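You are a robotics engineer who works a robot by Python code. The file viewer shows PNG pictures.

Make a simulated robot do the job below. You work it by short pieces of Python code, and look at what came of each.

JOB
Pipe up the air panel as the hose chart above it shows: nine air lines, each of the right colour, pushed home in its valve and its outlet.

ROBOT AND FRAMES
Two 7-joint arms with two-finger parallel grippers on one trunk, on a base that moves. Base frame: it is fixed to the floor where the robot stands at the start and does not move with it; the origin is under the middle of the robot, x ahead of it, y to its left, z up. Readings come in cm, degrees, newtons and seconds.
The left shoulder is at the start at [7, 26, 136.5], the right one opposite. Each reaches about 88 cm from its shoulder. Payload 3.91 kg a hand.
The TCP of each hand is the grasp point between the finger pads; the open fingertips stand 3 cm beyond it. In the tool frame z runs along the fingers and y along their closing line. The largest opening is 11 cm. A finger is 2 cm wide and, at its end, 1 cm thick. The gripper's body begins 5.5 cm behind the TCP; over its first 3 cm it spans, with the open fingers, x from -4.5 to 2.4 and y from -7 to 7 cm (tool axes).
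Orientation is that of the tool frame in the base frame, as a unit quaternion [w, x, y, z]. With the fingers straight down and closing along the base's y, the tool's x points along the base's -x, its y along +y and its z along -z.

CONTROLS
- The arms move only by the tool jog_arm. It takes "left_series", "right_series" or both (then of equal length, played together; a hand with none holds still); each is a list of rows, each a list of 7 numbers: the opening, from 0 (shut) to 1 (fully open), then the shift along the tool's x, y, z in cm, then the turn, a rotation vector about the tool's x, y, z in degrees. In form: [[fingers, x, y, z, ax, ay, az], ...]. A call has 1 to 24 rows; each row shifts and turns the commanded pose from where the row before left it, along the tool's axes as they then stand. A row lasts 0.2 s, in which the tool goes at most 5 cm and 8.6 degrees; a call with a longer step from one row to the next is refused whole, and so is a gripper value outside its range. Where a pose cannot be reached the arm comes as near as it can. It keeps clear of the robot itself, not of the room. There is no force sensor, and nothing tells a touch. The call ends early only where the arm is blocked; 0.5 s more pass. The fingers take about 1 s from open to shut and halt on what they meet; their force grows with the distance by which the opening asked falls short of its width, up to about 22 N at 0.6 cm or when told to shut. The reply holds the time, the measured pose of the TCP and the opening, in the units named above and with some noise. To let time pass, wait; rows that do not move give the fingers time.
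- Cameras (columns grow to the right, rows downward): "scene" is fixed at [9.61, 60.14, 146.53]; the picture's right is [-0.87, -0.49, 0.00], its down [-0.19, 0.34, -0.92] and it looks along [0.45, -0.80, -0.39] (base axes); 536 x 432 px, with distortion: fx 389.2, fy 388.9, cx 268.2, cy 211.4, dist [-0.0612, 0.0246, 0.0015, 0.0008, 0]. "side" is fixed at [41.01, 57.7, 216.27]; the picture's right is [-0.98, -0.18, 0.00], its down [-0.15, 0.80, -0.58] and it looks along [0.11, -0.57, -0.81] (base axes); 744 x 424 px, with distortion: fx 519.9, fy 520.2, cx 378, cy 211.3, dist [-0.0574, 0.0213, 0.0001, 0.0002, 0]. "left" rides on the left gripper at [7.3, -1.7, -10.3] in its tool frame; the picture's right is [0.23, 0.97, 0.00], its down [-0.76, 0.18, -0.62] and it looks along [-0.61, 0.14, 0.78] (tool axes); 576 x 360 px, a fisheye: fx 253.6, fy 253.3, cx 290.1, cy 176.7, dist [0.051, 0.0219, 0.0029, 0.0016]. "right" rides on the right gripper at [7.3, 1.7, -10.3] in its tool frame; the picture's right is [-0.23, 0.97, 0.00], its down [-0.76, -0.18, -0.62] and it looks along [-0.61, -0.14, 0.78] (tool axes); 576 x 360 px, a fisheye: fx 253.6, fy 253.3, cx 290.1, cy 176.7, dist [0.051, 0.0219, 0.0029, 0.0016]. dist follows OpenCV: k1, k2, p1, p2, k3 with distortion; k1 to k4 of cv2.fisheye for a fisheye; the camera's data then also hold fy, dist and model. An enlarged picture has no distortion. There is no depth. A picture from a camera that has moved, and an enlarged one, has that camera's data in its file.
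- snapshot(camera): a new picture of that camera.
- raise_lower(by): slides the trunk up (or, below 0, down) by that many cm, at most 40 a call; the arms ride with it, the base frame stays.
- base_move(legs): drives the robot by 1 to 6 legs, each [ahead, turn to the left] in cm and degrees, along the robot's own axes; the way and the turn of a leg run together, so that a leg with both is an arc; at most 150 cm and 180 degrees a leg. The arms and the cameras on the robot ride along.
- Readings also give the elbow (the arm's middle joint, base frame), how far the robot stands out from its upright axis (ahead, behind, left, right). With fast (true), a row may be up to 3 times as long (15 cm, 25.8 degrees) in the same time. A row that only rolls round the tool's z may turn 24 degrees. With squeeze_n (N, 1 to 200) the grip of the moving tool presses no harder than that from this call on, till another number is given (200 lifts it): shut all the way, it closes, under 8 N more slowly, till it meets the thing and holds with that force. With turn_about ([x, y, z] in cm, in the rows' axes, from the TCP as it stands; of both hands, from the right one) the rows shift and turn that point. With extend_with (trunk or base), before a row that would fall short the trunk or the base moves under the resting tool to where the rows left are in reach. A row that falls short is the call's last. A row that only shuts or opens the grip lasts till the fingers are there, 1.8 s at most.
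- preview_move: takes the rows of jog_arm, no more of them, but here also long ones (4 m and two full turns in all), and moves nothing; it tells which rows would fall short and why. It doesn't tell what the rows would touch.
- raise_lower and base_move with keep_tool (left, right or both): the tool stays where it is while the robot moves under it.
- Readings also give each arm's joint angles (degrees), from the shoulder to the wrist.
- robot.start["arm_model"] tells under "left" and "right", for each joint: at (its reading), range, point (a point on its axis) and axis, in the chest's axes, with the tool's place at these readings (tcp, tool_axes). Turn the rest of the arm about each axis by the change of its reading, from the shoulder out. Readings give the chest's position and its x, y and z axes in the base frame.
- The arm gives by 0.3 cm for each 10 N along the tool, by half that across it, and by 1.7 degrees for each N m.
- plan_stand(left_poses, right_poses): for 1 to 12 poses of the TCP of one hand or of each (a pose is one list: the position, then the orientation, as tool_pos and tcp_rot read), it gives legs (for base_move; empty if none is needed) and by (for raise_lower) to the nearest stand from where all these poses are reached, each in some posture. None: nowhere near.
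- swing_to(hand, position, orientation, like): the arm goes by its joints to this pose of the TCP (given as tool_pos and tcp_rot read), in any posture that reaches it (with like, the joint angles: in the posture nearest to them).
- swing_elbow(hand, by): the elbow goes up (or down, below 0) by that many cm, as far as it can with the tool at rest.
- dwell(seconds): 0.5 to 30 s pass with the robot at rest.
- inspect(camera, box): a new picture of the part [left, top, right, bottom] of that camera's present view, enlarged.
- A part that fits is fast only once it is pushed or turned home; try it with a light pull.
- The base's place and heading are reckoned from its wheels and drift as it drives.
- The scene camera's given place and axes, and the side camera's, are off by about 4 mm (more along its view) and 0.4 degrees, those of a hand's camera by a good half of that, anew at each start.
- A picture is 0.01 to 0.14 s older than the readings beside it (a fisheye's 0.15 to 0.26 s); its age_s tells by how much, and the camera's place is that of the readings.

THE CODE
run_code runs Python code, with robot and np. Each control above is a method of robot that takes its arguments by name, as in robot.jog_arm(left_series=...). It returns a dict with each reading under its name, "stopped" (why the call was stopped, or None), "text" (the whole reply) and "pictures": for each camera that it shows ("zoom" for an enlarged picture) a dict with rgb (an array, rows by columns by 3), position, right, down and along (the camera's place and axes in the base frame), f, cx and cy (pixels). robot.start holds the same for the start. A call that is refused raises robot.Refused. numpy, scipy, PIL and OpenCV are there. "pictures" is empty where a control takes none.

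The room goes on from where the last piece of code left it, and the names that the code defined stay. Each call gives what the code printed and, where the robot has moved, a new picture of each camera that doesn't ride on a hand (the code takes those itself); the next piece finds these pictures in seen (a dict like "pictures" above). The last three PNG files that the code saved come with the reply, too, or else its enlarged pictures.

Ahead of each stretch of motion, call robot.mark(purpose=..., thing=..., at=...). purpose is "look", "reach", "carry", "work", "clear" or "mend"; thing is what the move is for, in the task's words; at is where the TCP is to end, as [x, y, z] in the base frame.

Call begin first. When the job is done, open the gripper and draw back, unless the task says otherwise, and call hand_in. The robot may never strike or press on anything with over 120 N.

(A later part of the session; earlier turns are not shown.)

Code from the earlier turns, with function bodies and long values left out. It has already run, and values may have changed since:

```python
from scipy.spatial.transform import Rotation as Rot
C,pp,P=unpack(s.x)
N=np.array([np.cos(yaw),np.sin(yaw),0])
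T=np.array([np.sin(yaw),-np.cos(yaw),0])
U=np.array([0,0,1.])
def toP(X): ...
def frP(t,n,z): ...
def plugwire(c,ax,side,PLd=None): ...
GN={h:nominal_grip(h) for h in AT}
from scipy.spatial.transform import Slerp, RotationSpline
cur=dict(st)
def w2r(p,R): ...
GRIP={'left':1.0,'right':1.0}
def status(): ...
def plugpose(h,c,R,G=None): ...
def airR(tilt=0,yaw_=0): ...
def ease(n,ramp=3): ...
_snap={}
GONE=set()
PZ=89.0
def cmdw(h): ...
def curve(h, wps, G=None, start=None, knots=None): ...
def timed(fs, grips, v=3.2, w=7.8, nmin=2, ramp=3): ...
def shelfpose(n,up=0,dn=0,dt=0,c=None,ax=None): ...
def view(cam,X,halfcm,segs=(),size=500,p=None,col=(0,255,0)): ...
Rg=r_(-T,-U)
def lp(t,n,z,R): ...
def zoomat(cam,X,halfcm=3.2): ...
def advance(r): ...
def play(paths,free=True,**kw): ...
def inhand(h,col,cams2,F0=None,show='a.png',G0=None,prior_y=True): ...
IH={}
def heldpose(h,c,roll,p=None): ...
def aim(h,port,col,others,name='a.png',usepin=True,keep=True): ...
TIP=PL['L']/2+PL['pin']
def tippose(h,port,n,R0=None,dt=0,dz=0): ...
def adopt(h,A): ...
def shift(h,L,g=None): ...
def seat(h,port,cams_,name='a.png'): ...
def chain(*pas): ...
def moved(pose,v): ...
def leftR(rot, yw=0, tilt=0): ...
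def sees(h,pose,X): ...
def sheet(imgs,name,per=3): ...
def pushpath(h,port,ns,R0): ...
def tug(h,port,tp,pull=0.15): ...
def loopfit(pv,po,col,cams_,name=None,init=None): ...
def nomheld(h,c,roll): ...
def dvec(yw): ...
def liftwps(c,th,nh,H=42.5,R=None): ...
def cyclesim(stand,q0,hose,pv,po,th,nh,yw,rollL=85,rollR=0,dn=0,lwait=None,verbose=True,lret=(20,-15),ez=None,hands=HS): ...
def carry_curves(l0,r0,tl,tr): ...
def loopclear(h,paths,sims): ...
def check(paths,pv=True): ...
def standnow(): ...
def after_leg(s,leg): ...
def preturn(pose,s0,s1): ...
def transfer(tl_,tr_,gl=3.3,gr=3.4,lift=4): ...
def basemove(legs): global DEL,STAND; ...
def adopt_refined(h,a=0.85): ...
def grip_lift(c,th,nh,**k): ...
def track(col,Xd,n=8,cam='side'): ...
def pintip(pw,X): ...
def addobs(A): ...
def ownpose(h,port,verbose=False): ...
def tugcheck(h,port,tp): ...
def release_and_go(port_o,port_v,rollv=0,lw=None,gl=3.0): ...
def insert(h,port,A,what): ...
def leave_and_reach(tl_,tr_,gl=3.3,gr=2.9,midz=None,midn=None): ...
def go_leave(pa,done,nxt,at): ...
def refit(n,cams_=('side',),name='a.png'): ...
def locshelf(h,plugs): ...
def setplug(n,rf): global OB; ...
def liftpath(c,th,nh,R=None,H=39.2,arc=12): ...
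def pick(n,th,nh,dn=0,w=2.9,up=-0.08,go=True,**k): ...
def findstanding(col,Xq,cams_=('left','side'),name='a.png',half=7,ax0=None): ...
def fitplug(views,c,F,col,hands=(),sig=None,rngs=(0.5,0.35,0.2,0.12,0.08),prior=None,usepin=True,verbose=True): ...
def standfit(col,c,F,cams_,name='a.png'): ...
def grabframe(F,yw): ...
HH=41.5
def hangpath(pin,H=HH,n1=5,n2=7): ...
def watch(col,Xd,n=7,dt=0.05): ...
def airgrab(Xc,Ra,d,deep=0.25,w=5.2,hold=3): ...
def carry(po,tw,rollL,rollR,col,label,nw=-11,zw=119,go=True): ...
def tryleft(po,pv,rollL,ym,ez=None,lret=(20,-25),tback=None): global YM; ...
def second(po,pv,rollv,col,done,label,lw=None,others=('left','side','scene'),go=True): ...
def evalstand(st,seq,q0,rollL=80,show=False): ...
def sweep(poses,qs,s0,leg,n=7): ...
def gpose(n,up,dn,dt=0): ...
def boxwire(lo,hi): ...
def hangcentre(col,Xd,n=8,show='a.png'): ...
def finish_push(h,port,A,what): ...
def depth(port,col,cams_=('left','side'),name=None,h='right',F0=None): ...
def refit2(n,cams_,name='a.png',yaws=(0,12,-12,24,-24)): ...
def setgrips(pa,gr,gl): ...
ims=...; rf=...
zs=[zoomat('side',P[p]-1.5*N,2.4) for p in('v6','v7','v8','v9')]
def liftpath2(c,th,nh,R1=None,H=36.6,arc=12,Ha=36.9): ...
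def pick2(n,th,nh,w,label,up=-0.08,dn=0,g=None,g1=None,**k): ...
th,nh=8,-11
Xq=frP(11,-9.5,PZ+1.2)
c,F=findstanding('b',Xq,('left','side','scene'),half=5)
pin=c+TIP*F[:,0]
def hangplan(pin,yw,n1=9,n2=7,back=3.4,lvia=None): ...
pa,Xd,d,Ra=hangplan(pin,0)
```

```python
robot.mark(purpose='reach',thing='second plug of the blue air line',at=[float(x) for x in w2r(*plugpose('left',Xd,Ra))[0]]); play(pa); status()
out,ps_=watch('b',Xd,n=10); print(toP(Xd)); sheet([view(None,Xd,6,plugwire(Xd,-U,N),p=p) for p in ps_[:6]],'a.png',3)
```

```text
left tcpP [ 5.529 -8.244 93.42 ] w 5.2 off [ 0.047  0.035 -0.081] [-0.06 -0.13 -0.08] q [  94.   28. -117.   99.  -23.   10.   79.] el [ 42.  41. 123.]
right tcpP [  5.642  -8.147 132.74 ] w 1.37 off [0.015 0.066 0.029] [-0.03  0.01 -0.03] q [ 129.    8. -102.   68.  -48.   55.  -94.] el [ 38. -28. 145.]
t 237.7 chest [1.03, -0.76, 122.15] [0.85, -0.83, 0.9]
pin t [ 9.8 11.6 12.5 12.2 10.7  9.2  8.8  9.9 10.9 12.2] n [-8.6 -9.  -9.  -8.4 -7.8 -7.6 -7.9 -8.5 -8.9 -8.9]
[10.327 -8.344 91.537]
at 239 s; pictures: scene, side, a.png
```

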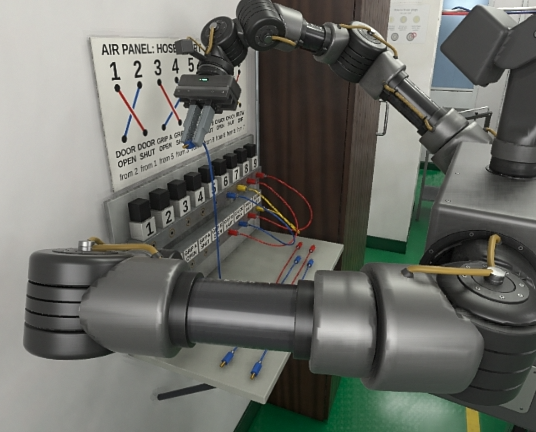

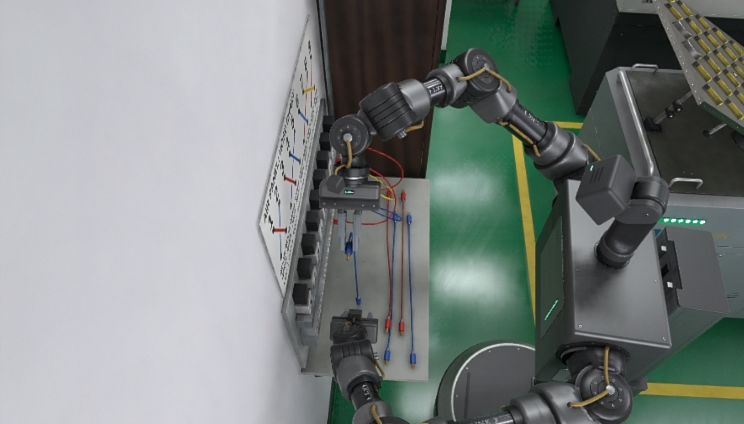

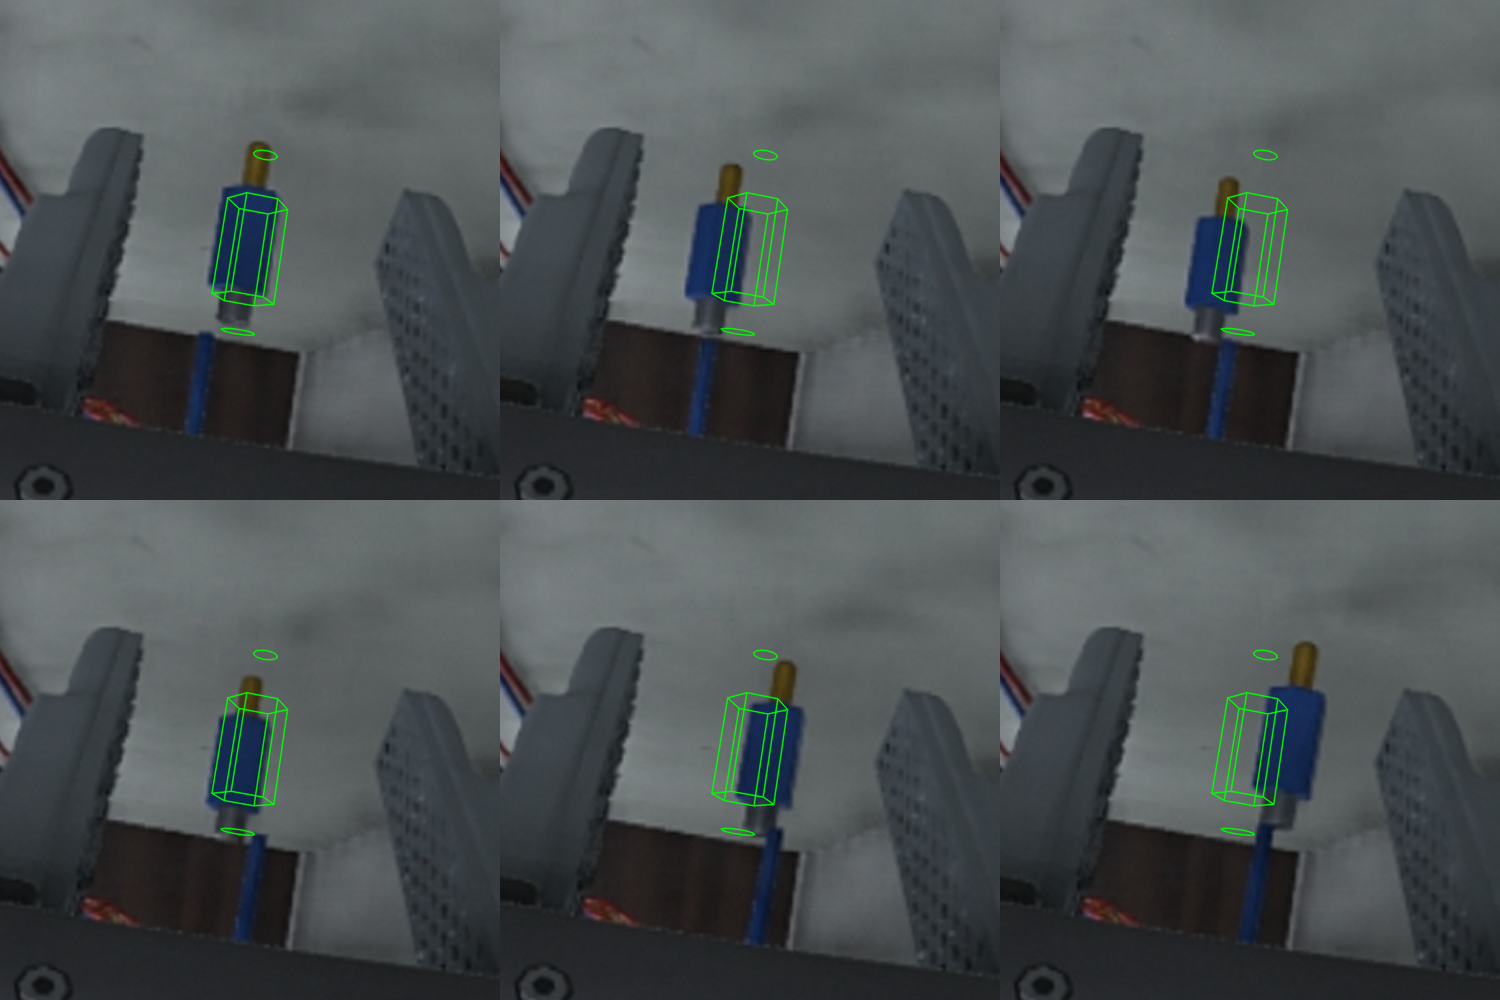

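```python
out,ps_=watch('b',Xd,n=10); print([p['time'] for p in ps_][:2]); print((out.max(0)+out.min(0))/2,(out.max(0)-out.min(0))/2)
```

```text
pin t [10.6 10.6 10.6 10.6 10.6 10.6 10.6 10.6 10.6 10.6] n [-8.4 -8.5 -8.4 -8.4 -8.4 -8.4 -8.4 -8.4 -8.4 -8.4]
[237.7, 237.7]
[10.643 -8.441 89.037] [0.007 0.012 0.   ]
at 240 s; pictures: none, as the robot has not moved
```

```python
_snap.clear(); sheet([view(None,Xd,4,plugwire(Xd,-U,N),p=ps_[-1]),view('left',Xd,4,plugwire(Xd,-U,N)),view('side',Xd,4,plugwire(Xd,-U,N))],'a.png',3)
```

```text
at 240 s; pictures: a.png
```

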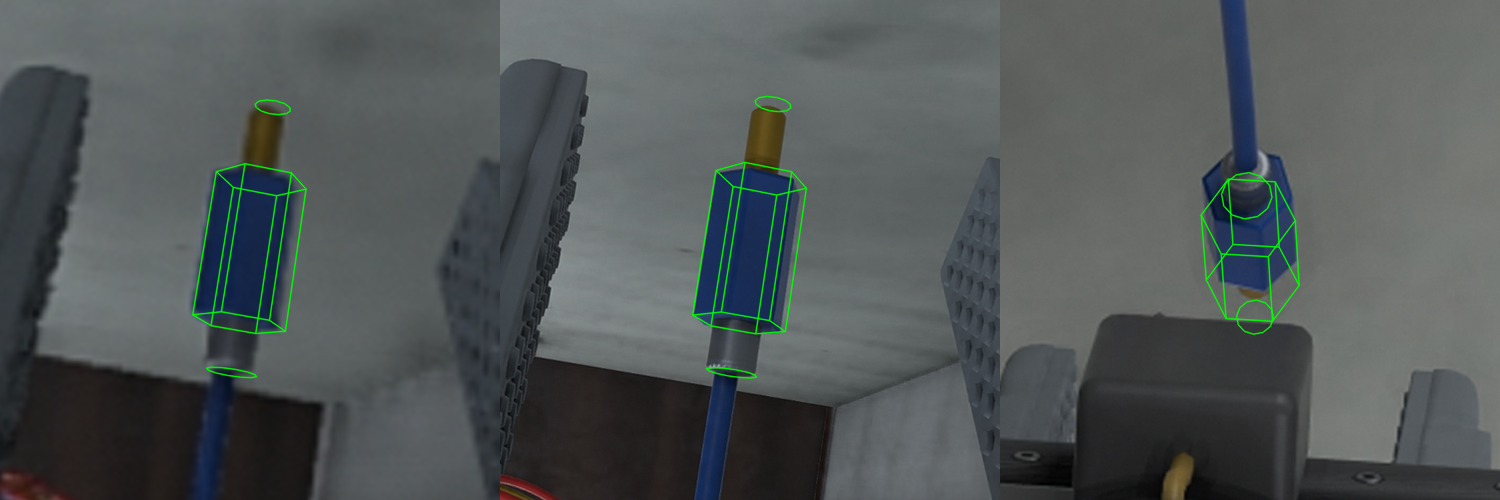

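```python
r=robot.dwell(seconds=3); advance(r)
out,ps_=watch('b',Xd,n=10); print((out.max(0)+out.min(0))/2,(out.max(0)-out.min(0))/2); print([round(p['age_s'],2) for p in ps_])
```

```text
pin t [10.4 10.4 10.3 10.4 10.4 10.4 10.4 10.4 10.4 10.4] n [-8.3 -8.3 -8.3 -8.3 -8.3 -8.3 -8.3 -8.3 -8.3 -8.3]
[10.354 -8.287 89.037] [0.005 0.009 0.   ]
[0.18, 0.18, 0.18, 0.18, 0.18, 0.18, 0.18, 0.18, 0.18, 0.18]
at 243 s; pictures: scene, side
```

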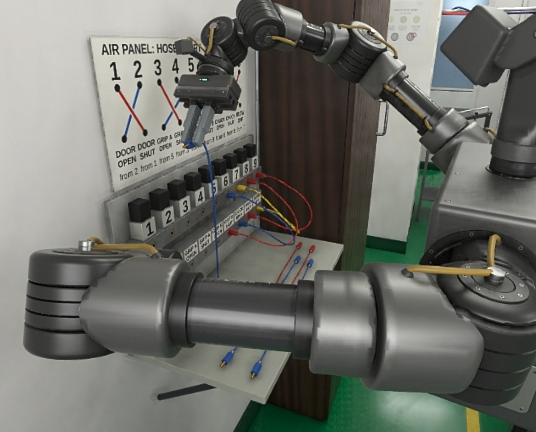

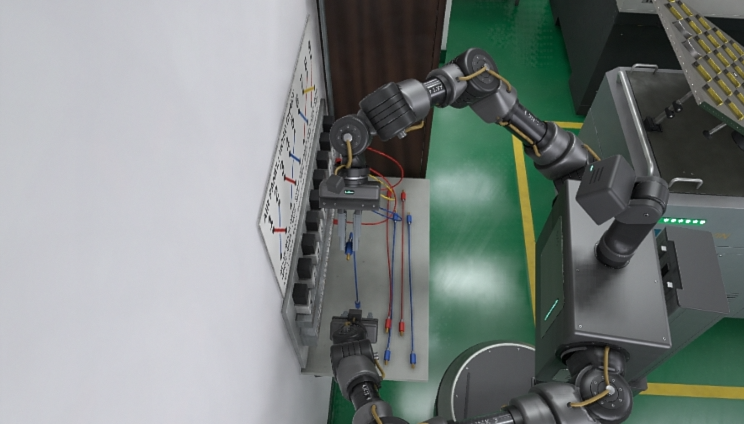

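```python
r=robot.dwell(seconds=0.9); advance(r)
out,ps_=watch('b',Xd,n=3)
```

```text
pin t [10.4 10.4 10.4] n [-8.3 -8.3 -8.3]
at 244 s; pictures: scene, side
```

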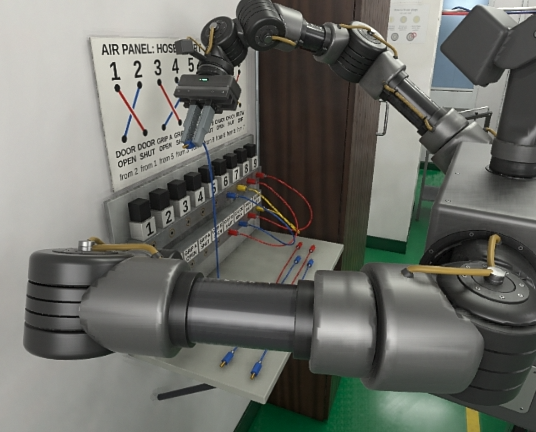

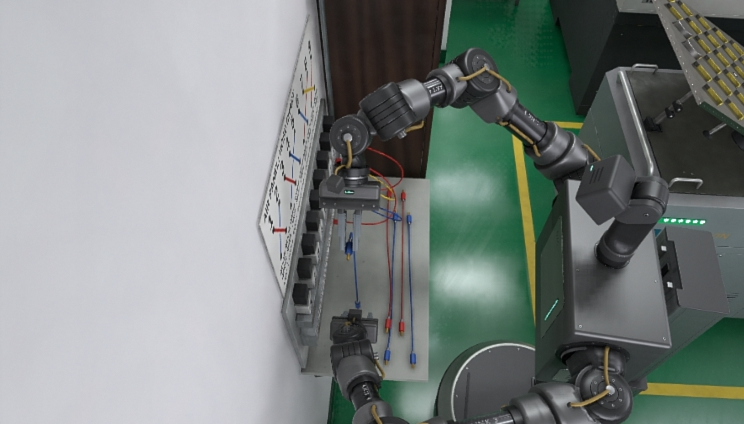

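```python
Xc=hangcentre('b',Xd,n=1); Xc=(Xc+frP(10.35,-8.3,Xd[2]))/2
airgrab(Xc,Ra,d,deep=0.2,hold=1); status()
IH['left']=inhand('left','b',[]); IH['right']=inhand('right','b',['scene','side'],show='b.png')
for rl,ym in[(85,-38),(80,-30),(85,-25)]: tryleft('o5','v4',rl,ym,lret=(20,-32))
A=carry('o5',27,85,0,'b','blue air line to GRIP B OPEN',go=False)
```

```text
centre [10.09 -8.25 91.53] vs [10.33 -8.34 91.54] [0.01 0.01]
left [[10.1], [-8.3]]
side [[10.1], [-8.2]]
left tcpP [ 9.087 -8.403 93.46 ] w 1.31 off [ 0.091 -0.125 -0.05 ] [ 0.19  0.12 -0.17] q [  94.   23. -116.   96.  -24.    9.   81.] el [ 43.  38. 124.]
right tcpP [  5.642  -8.147 132.75 ] w 1.37 off [0.013 0.056 0.033] [-0.02  0.01 -0.03] q [ 128.    8. -102.   68.  -48.   54.  -94.] el [ 38. -28. 145.]
t 246.8 chest [0.98, -0.75, 122.65] [0.85, -0.83, 0.9]
fit n [41] med 0.11 sd [0.03  0.115 0.042] [1.8 1.2 0.6] shifts [[-0.0, 0.0]] dil [[-0.014, -0.011]]
left in tool [ 0.118 -0.026  2.487] axis [0.68  0.    0.733] a 47.2 yaw 0.0 roll 19.0
fit n [39, 52, 43] med 0.15 sd [0.011 0.015 0.049] [1.2 0.2 0.2] shifts [[-0.0, -0.0], [-0.0, -0.04], [0.01, -0.05]] dil [[-0.008, -0.012], [-0.009, -0.013], [-0.009, -0.016]]
right in tool [-0.14  -0.031  2.772] axis [0.762 0.    0.648] a 40.4 yaw 0.0 roll 0.0
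85 -38 None e0.0 m25 j6 48 pre [  71.    7. -116.   94.   46.  -48.  -32.] [ 43.  27. 109.] end [  87.   41. -122.  116.   16.   -6.   -2.] {'shelf': 4.4, 'lowrail': 3.6, 'uprail': 2.9, 'valves': 4.3}
80 -30 None e0.0 m23 j6 52 pre [  76.    6. -119.   96.   40.  -52.  -26.] [ 44.  27. 112.] end [  88.   41. -124.  116.   18.   -6.   -1.] {'lowrail': 3.6, 'uprail': 2.9, 'valves': 4.3}
85 -25 None e0.0 m21 j6 49 pre [  73.    6. -119.   94.   47.  -49.  -29.] [ 43.  27. 110.] end [  89.   40. -126.  116.   20.   -6.   -1.] {'shelf': 4.5, 'lowrail': 3.7, 'uprail': 3.0, 'valves': 4.4}
rows 23
left err 0.00 margin 28 q_end [  71.    7. -116.   94.   46.  -48.  -31.] el [ 43.  27. 109.] {'Hshelf': (2.62, 0), 'Hlowrail': (2.69, 0), 'Huprail': (2.58, 0), 'Hvalves': (4.03, 0), 'Ashelf': (4.38, 22), 'Alowrail': (3.59, 0), 'Auprail': (2.88, 0), 'Avalves': (4.33, 0)}
right err 0.00 margin 10 q_end [ 133.   28. -104.  125.  -74.   -6.    1.] el [ 34. -41. 146.] {}
arm-arm 13.8 at 22
preview: every row is in reach
(array([284., 101.]), False, 37)
ends apart max 37.0
at 247 s; pictures: scene, side, a.png, b.png
```

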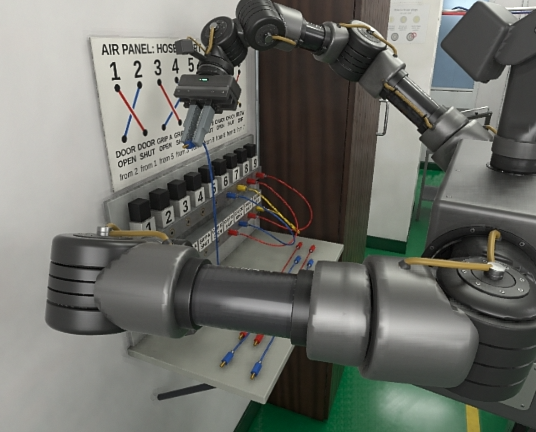

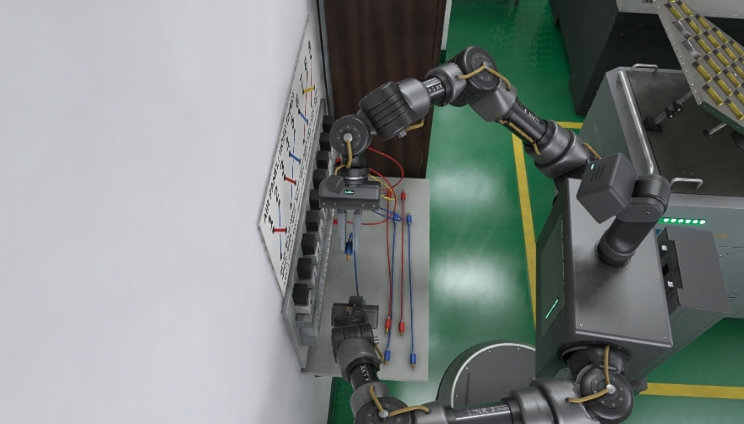

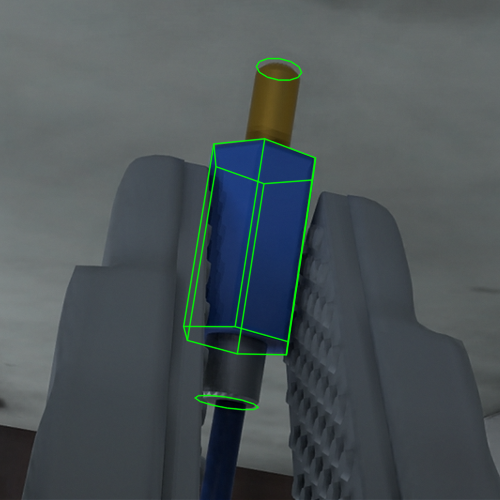

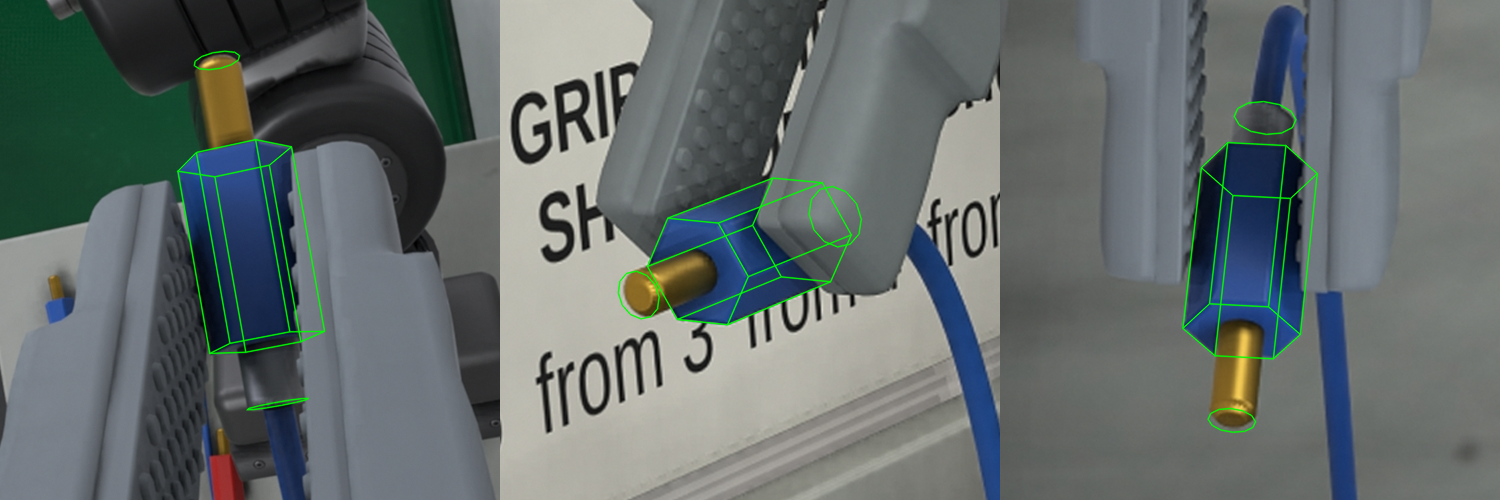

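```python
A=carry('o5',18.6,85,0,'b','blue air line to GRIP B OPEN',nw=-10,zw=118,go=False)
tr=heldpose('right',frP(18.6,-10,118),0); print([sees('right',tr,P['o5']+x*N) for x in(0,-2,-4)])
```

```text
rows 23
left err 0.00 margin 28 q_end [  71.    7. -116.   94.   46.  -48.  -31.] el [ 43.  27. 109.] {'Hshelf': (2.62, 0), 'Hlowrail': (2.69, 0), 'Huprail': (2.58, 0), 'Hvalves': (4.03, 0), 'Ashelf': (4.38, 22), 'Alowrail': (3.59, 0), 'Auprail': (2.88, 0), 'Avalves': (4.33, 0)}
right err 0.00 margin 10 q_end [ 131.   14. -104.  119.  -74.   -6.    9.] el [ 37. -33. 147.] {}
arm-arm 11.8 at 22
preview: every row is in reach
(array([344.,  94.]), False, 36)
ends apart max 37.0
[(array([341.,  84.]), False, 36), (array([345.,  97.]), False, 36), (array([348., 111.]), False, 35)]
at 247 s; pictures: scene, side
```

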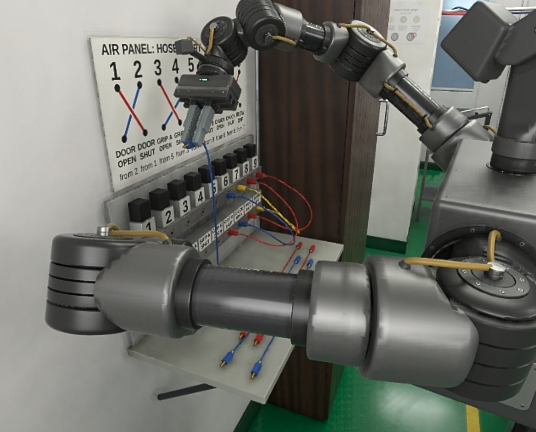

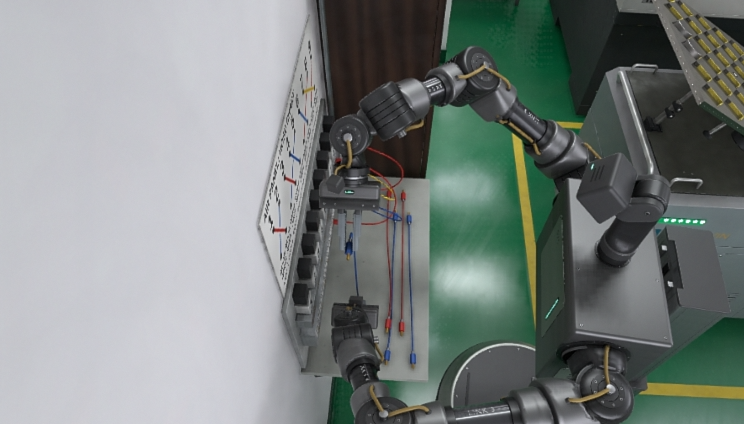

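```python
A=carry('o5',18.6,85,0,'b','blue air line to GRIP B OPEN',nw=-10,zw=118)
```

```text
rows 23
left err 0.00 margin 28 q_end [  71.    7. -116.   94.   46.  -48.  -31.] el [ 43.  27. 109.] {'Hshelf': (2.62, 0), 'Hlowrail': (2.69, 0), 'Huprail': (2.58, 0), 'Hvalves': (4.03, 0), 'Ashelf': (4.38, 22), 'Alowrail': (3.59, 0), 'Auprail': (2.88, 0), 'Avalves': (4.33, 0)}
right err 0.00 margin 10 q_end [ 131.   14. -104.  119.  -74.   -6.    9.] el [ 37. -33. 147.] {}
arm-arm 11.8 at 22
preview: every row is in reach
(array([344.,  94.]), False, 36)
ends apart max 37.0
left tcpP [23.151 -6.24  99.31 ] w 1.31 off [-0.024 -0.025  0.05 ] [ 0.02 -0.05  0.11] q [  70.    7. -115.   94.   46.  -48.  -32.] el [ 43.  28. 108.]
right tcpP [ 18.834 -11.71  120.14 ] w 1.37 off [ 0.142 -0.013 -0.043] [0.1  0.05 0.25] q [ 134.   13. -108.  119.  -69.   -6.    9.] el [ 36. -32. 148.]
t 251.9 chest [0.98, -0.78, 122.65] [0.85, -0.83, 0.9]
left ['o5', 'v4'] corr [-0.04 -0.05 -0.07 -0.02  0.03 -0.07] res 0.6
right ['o3', 'o4', 'o5', 'v4', 'v5'] corr [ 0.   -0.   -0.02  0.   -0.09 -0.05] res 0.5
side [] corr [0. 0. 0. 0. 0. 0.] res None
fit n [38, 45, 50] med 0.12 sd [0.007 0.013 0.014] [1.4 0.3 0.3] shifts [[0.0, -0.0], [0.0, 0.01], [0.02, -0.03]] dil [[-0.008, -0.014], [-0.009, -0.015], [-0.009, -0.017]]
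tip off (t,n,z) [ 0.004 -1.853  0.08 ] axis deg (t,z) [-0.31 -0.04] tool-cmd [ 0.03 -0.03  0.06] G [ 0.107 -0.021  2.48 ]
at 252 s; pictures: scene, side, a.png, b.png
```

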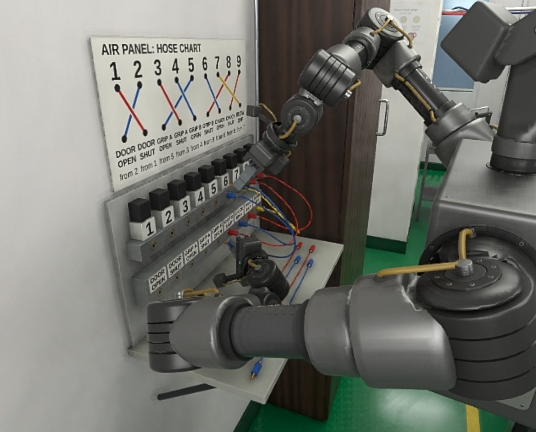

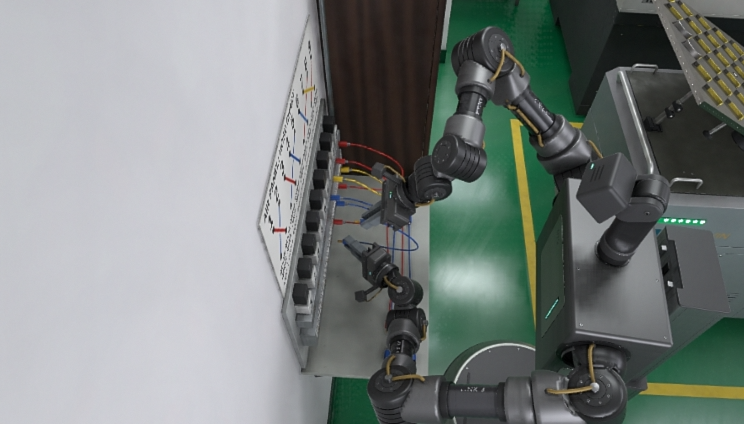

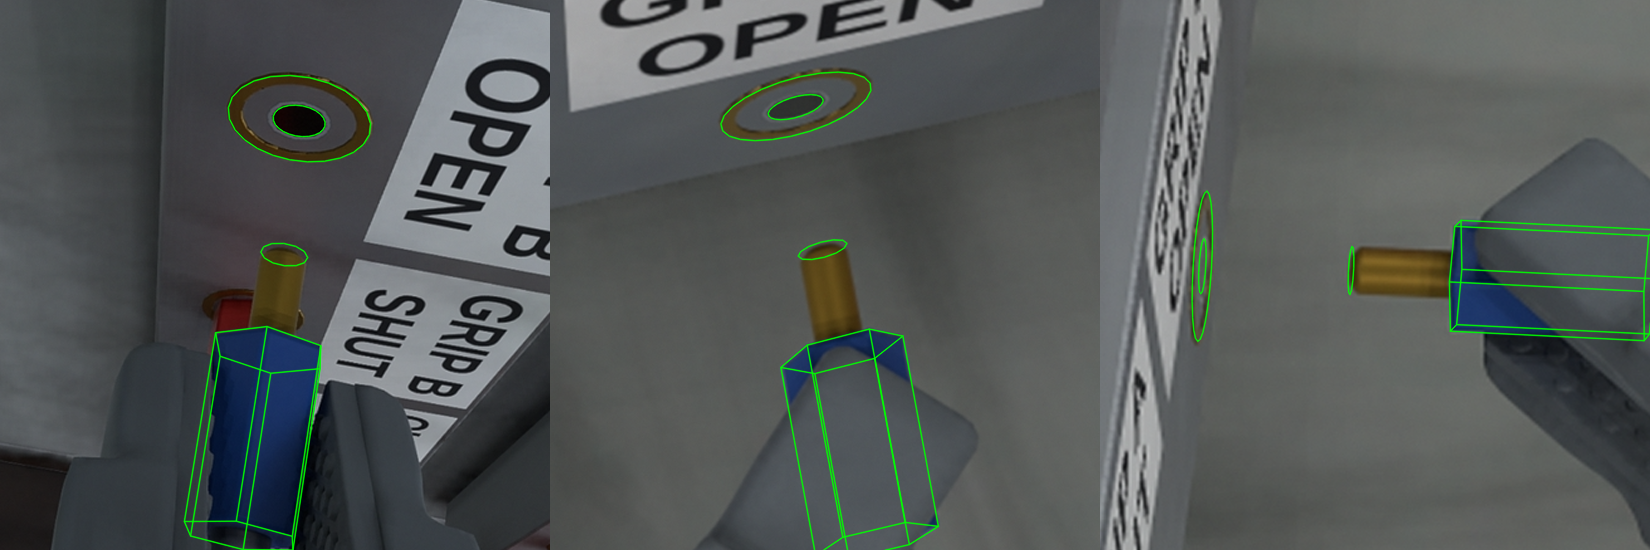

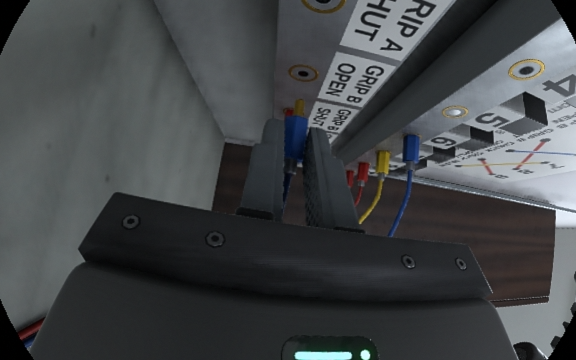

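```python
addobs(A); tp=insert('left','o5',A,'push the blue plug into GRIP B OPEN')
```

```text
at mouth [-0.001 -0.421 -0.037] ['o4', 'o5', 'v4', 'v5']
left ['o4', 'v4', 'v5'] corr [ 0.03  0.01 -0.05 -0.02  0.03  0.02] res 0.4
tool-cmd [-0.1  -0.77  0.01] rot [-0.08  0.07 -0.94] plug centre by hand [ 0.07 -1.15 -0.01]
at 255 s; pictures: scene, side, a.png
```

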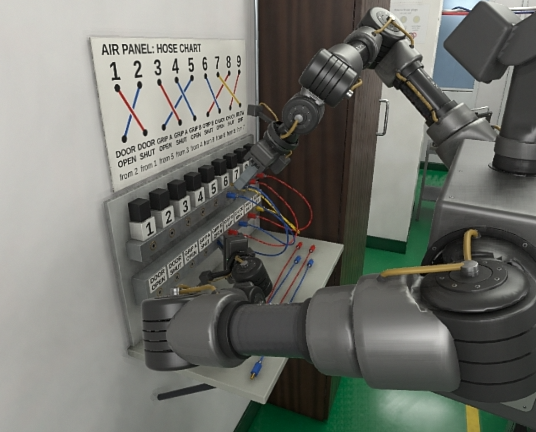

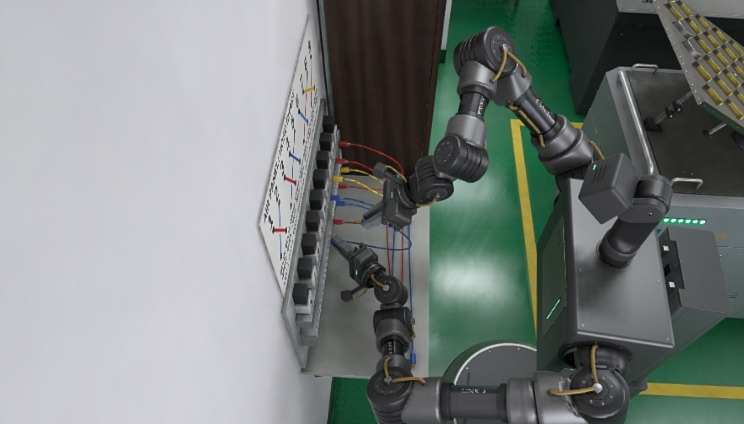

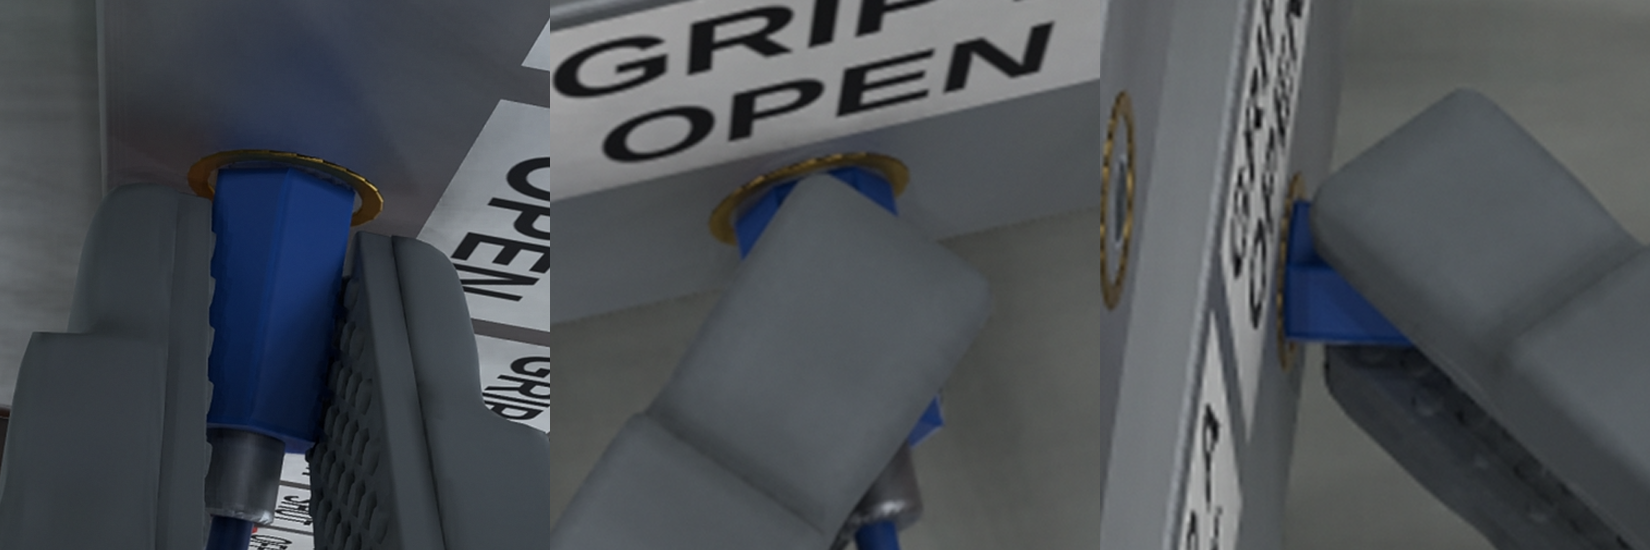

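```python
if tugcheck('left','o5',tp):
    A=second('o5','v4',0,'b','blue plug in GRIP B OPEN','blue air line to valve 4',lw=lp(7,-11.5,100,leftR(20,-32)))
```

```text
pull 0.17 cm; plug at -1.15 -> -1.12
rows 17
left err 0.00 margin 25 q_end [  87.   42. -122.  117.   16.   -6.   -2.] el [ 37.  49. 119.] {'Hshelf': (5.71, 0), 'Hlowrail': (0.28, 0), 'Hwall': (3.78, 0), 'Ashelf': (5.02, 5)}
right err 0.00 margin 15 q_end [ 123.   11. -114.  110.  -64.  -16.    2.] el [ 41. -31. 142.] {'Huprail': (3.28, 16), 'Hvalves': (3.93, 16)}
arm-arm 8.5 at 9
preview: every row is in reach
(array([435.,  88.]), False, 29)
left tcpP [  4.622 -12.303 100.64 ] w 3.01 off [-0.105 -0.001 -0.063] [-0.11 -0.12 -0.28] q [  86.   42. -122.  116.   17.   -5.   -3.] el [ 37.  49. 119.]
right tcpP [ 18.633  -6.022 112.27 ] w 1.37 off [ 0.011 -0.022  0.001] [ 0.06  0.14 -0.06] q [ 123.   11. -114.  110.  -64.  -16.    2.] el [ 41. -31. 142.]
t 260.5 chest [1.06, -0.82, 123.11] [0.85, -0.83, 0.9]
right ['o3', 'v2', 'v3', 'v4', 'v5'] corr [ 0.1  -0.07 -0.06 -0.02  0.05  0.  ] res 0.3
left ['o4', 'v3', 'v4', 'v5'] corr [-0.    0.01 -0.02  0.22  0.14  0.04] res 2.1
side [] corr [0. 0. 0. 0. 0. 0.] res None
scene ['v4', 'v5'] corr [-0.01 -0.01 -0.    0.   -0.    0.  ] res 0.2
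fit n [39, 71, 49, 29] med 0.18 sd [0.005 0.009 0.01 ] [1.4 0.2 0.3] shifts [[0.0, 0.0], [0.02, -0.01], [0.06, 0.02], [0.01, 0.01]] dil [[-0.007, -0.017], [-0.004, -0.009], [-0.008, -0.015], [-0.008, -0.016]]
tip off (t,n,z) [ 0.056 -1.725 -0.098] axis deg (t,z) [-0.43 -0.24] tool-cmd [ 0.07  0.11 -0.11] G [-0.141 -0.025  2.738]
at 261 s; pictures: scene, side, a.png, b.png
```

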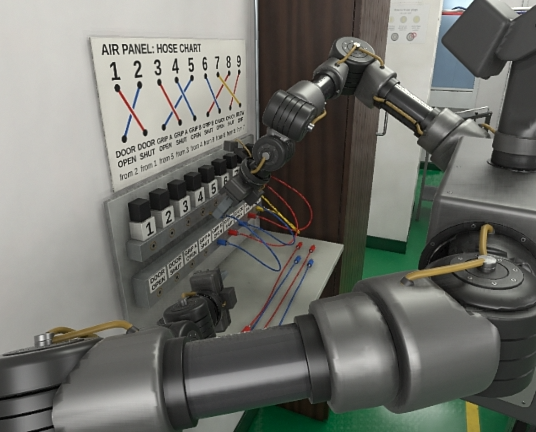

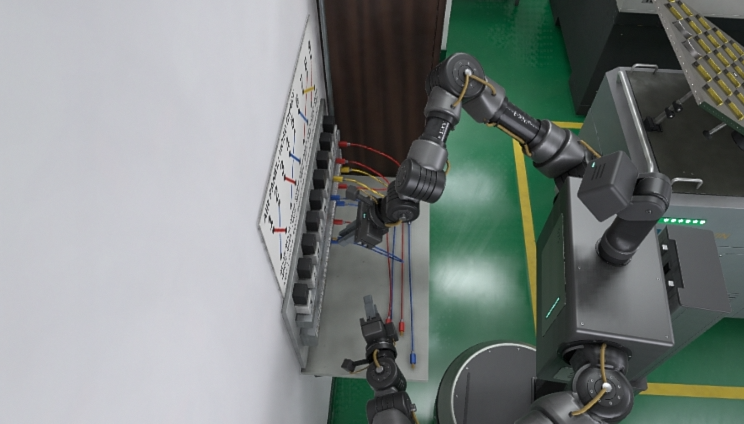

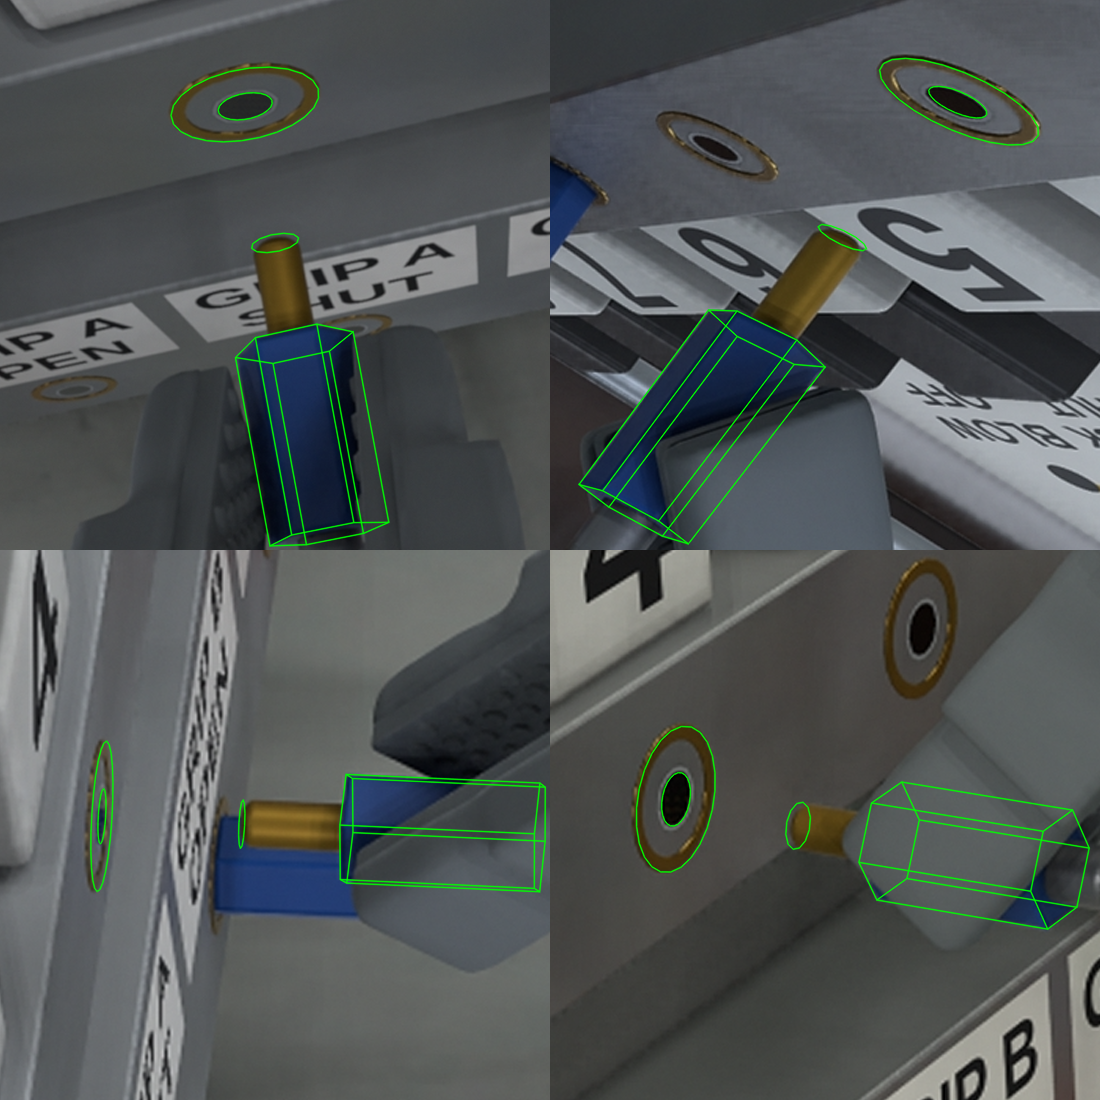

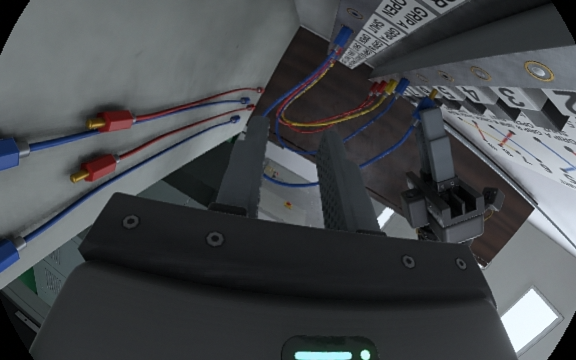

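```python
_snap.clear(); A=aim('right','v4','b',('left','side','scene'),name='b.png'); addobs(A); tp=insert('right','v4',A,'push the blue plug into valve 4')
```

```text
right ['o3', 'v2', 'v3', 'v4', 'v5'] corr [ 0.1  -0.07 -0.06 -0.02  0.05  0.  ] res 0.3
left ['o4', 'v3', 'v4', 'v5'] corr [-0.01  0.02 -0.02  0.22  0.14  0.04] res 2.1
side [] corr [0. 0. 0. 0. 0. 0.] res None
scene ['v4', 'v5'] corr [-0.01 -0.02 -0.    0.   -0.    0.  ] res 0.3
fit n [39, 70, 49, 29] med 0.16 sd [0.005 0.009 0.01 ] [1.4 0.2 0.3] shifts [[0.0, 0.0], [0.02, -0.01], [0.06, 0.02], [0.01, 0.01]] dil [[-0.007, -0.016], [-0.005, -0.01], [-0.008, -0.015], [-0.007, -0.016]]
tip off (t,n,z) [ 0.056 -1.724 -0.099] axis deg (t,z) [-0.4  -0.23] tool-cmd [ 0.07  0.11 -0.11] G [-0.142 -0.026  2.74 ]
at mouth [-0.033 -0.438 -0.104] ['v2', 'v3', 'v4', 'v5']
right ['v2', 'v3', 'v5'] corr [ 0.07  0.06  0.02 -0.02  0.03 -0.06] res 0.4
tool-cmd [ 0.01 -0.78  0.11] rot [-0.12  0.43  0.48] plug centre by hand [-0.   -1.14 -0.05]
at 264 s; pictures: scene, side, b.png, a.png
```

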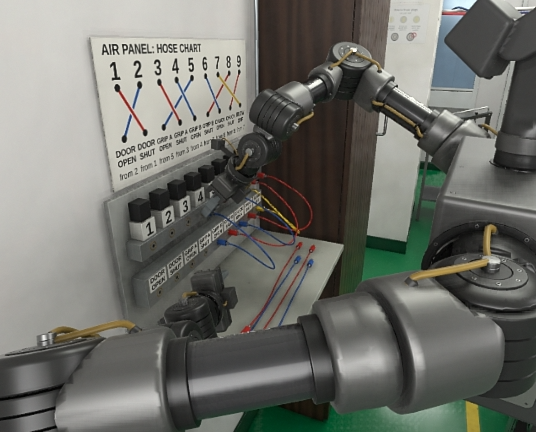

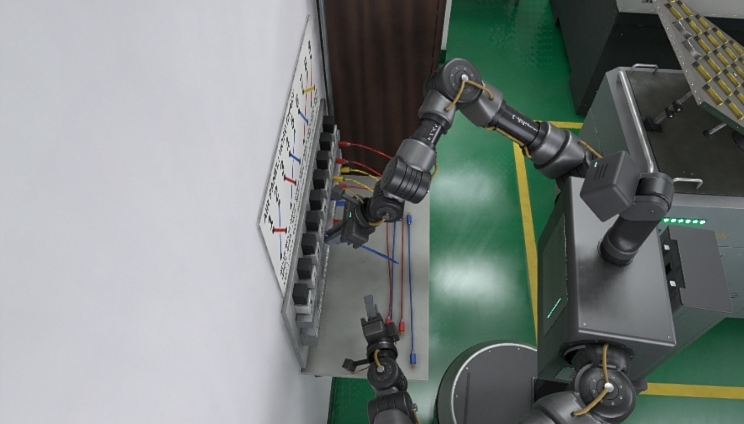

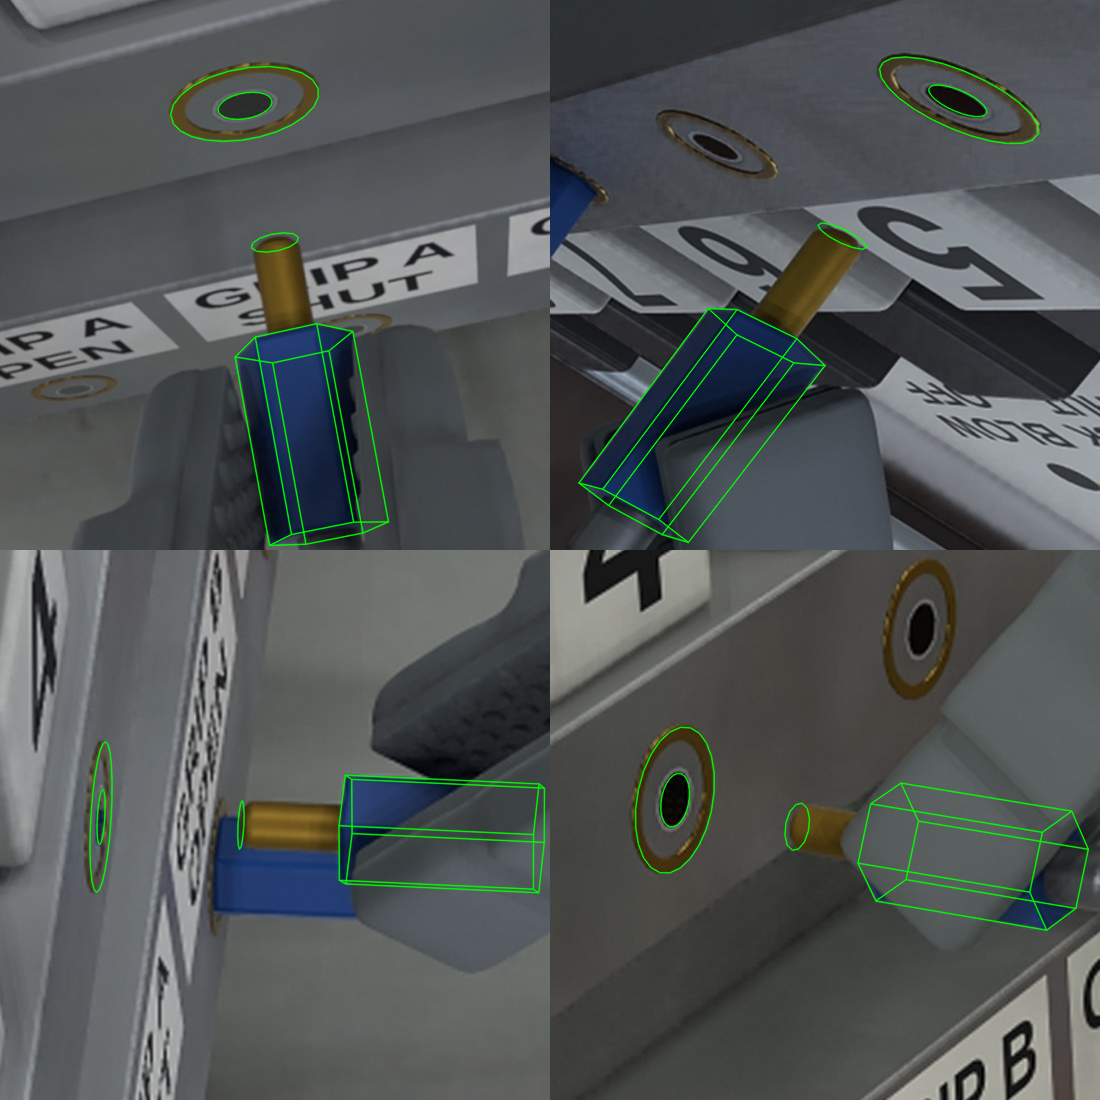

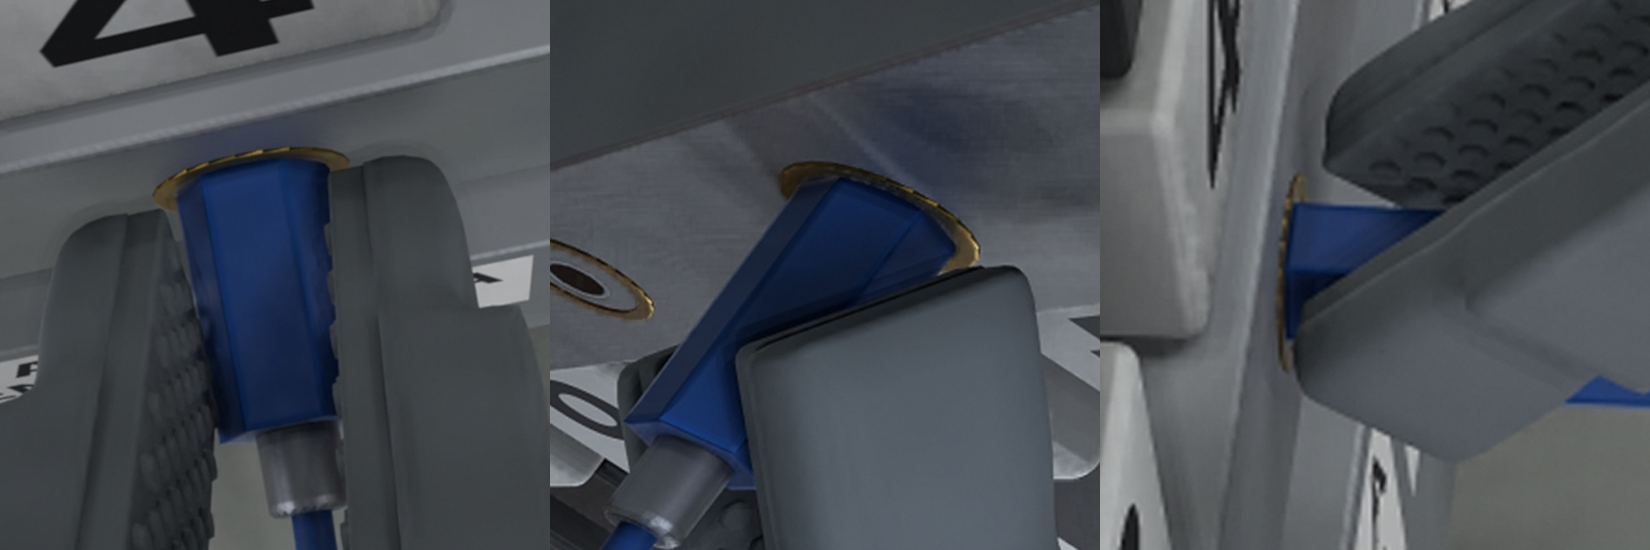

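```python
print(tugcheck('right','v4',tp)); loopfit('v4','o5','b',['left','side','scene'],name='b.png')
rf=refit2('h4L',('left','side'),None,yaws=(0,10,-10)); setplug('h4L',rf)
sheet(rf[3]+[view('left',frP(7,-18.5,PZ),7,[]),view('side',frP(7,-18.5,PZ),7,[])],'a.png',2)
```

```text
pull 0.14 cm; plug at -1.14 -> -1.14
True
v4o5 [[18.6, -3.2, 110.1], [18.1, -7.1, 109.2], [17.4, -11.5, 107.0], [17.3, -15.6, 104.1], [18.0, -18.0, 101.1], [19.5, -17.7, 98.6], [21.5, -15.7, 96.9], [23.5, -12.9, 96.5], [24.7, -9.6, 97.2], [24.9, -6.1, 98.5]]
h4L moved [ 0.1  -0.27  0.  ] now [  6.8  -16.27  88.74] yaw 4.0 score 102
at 265 s; pictures: scene, side, b.png, a.png
```

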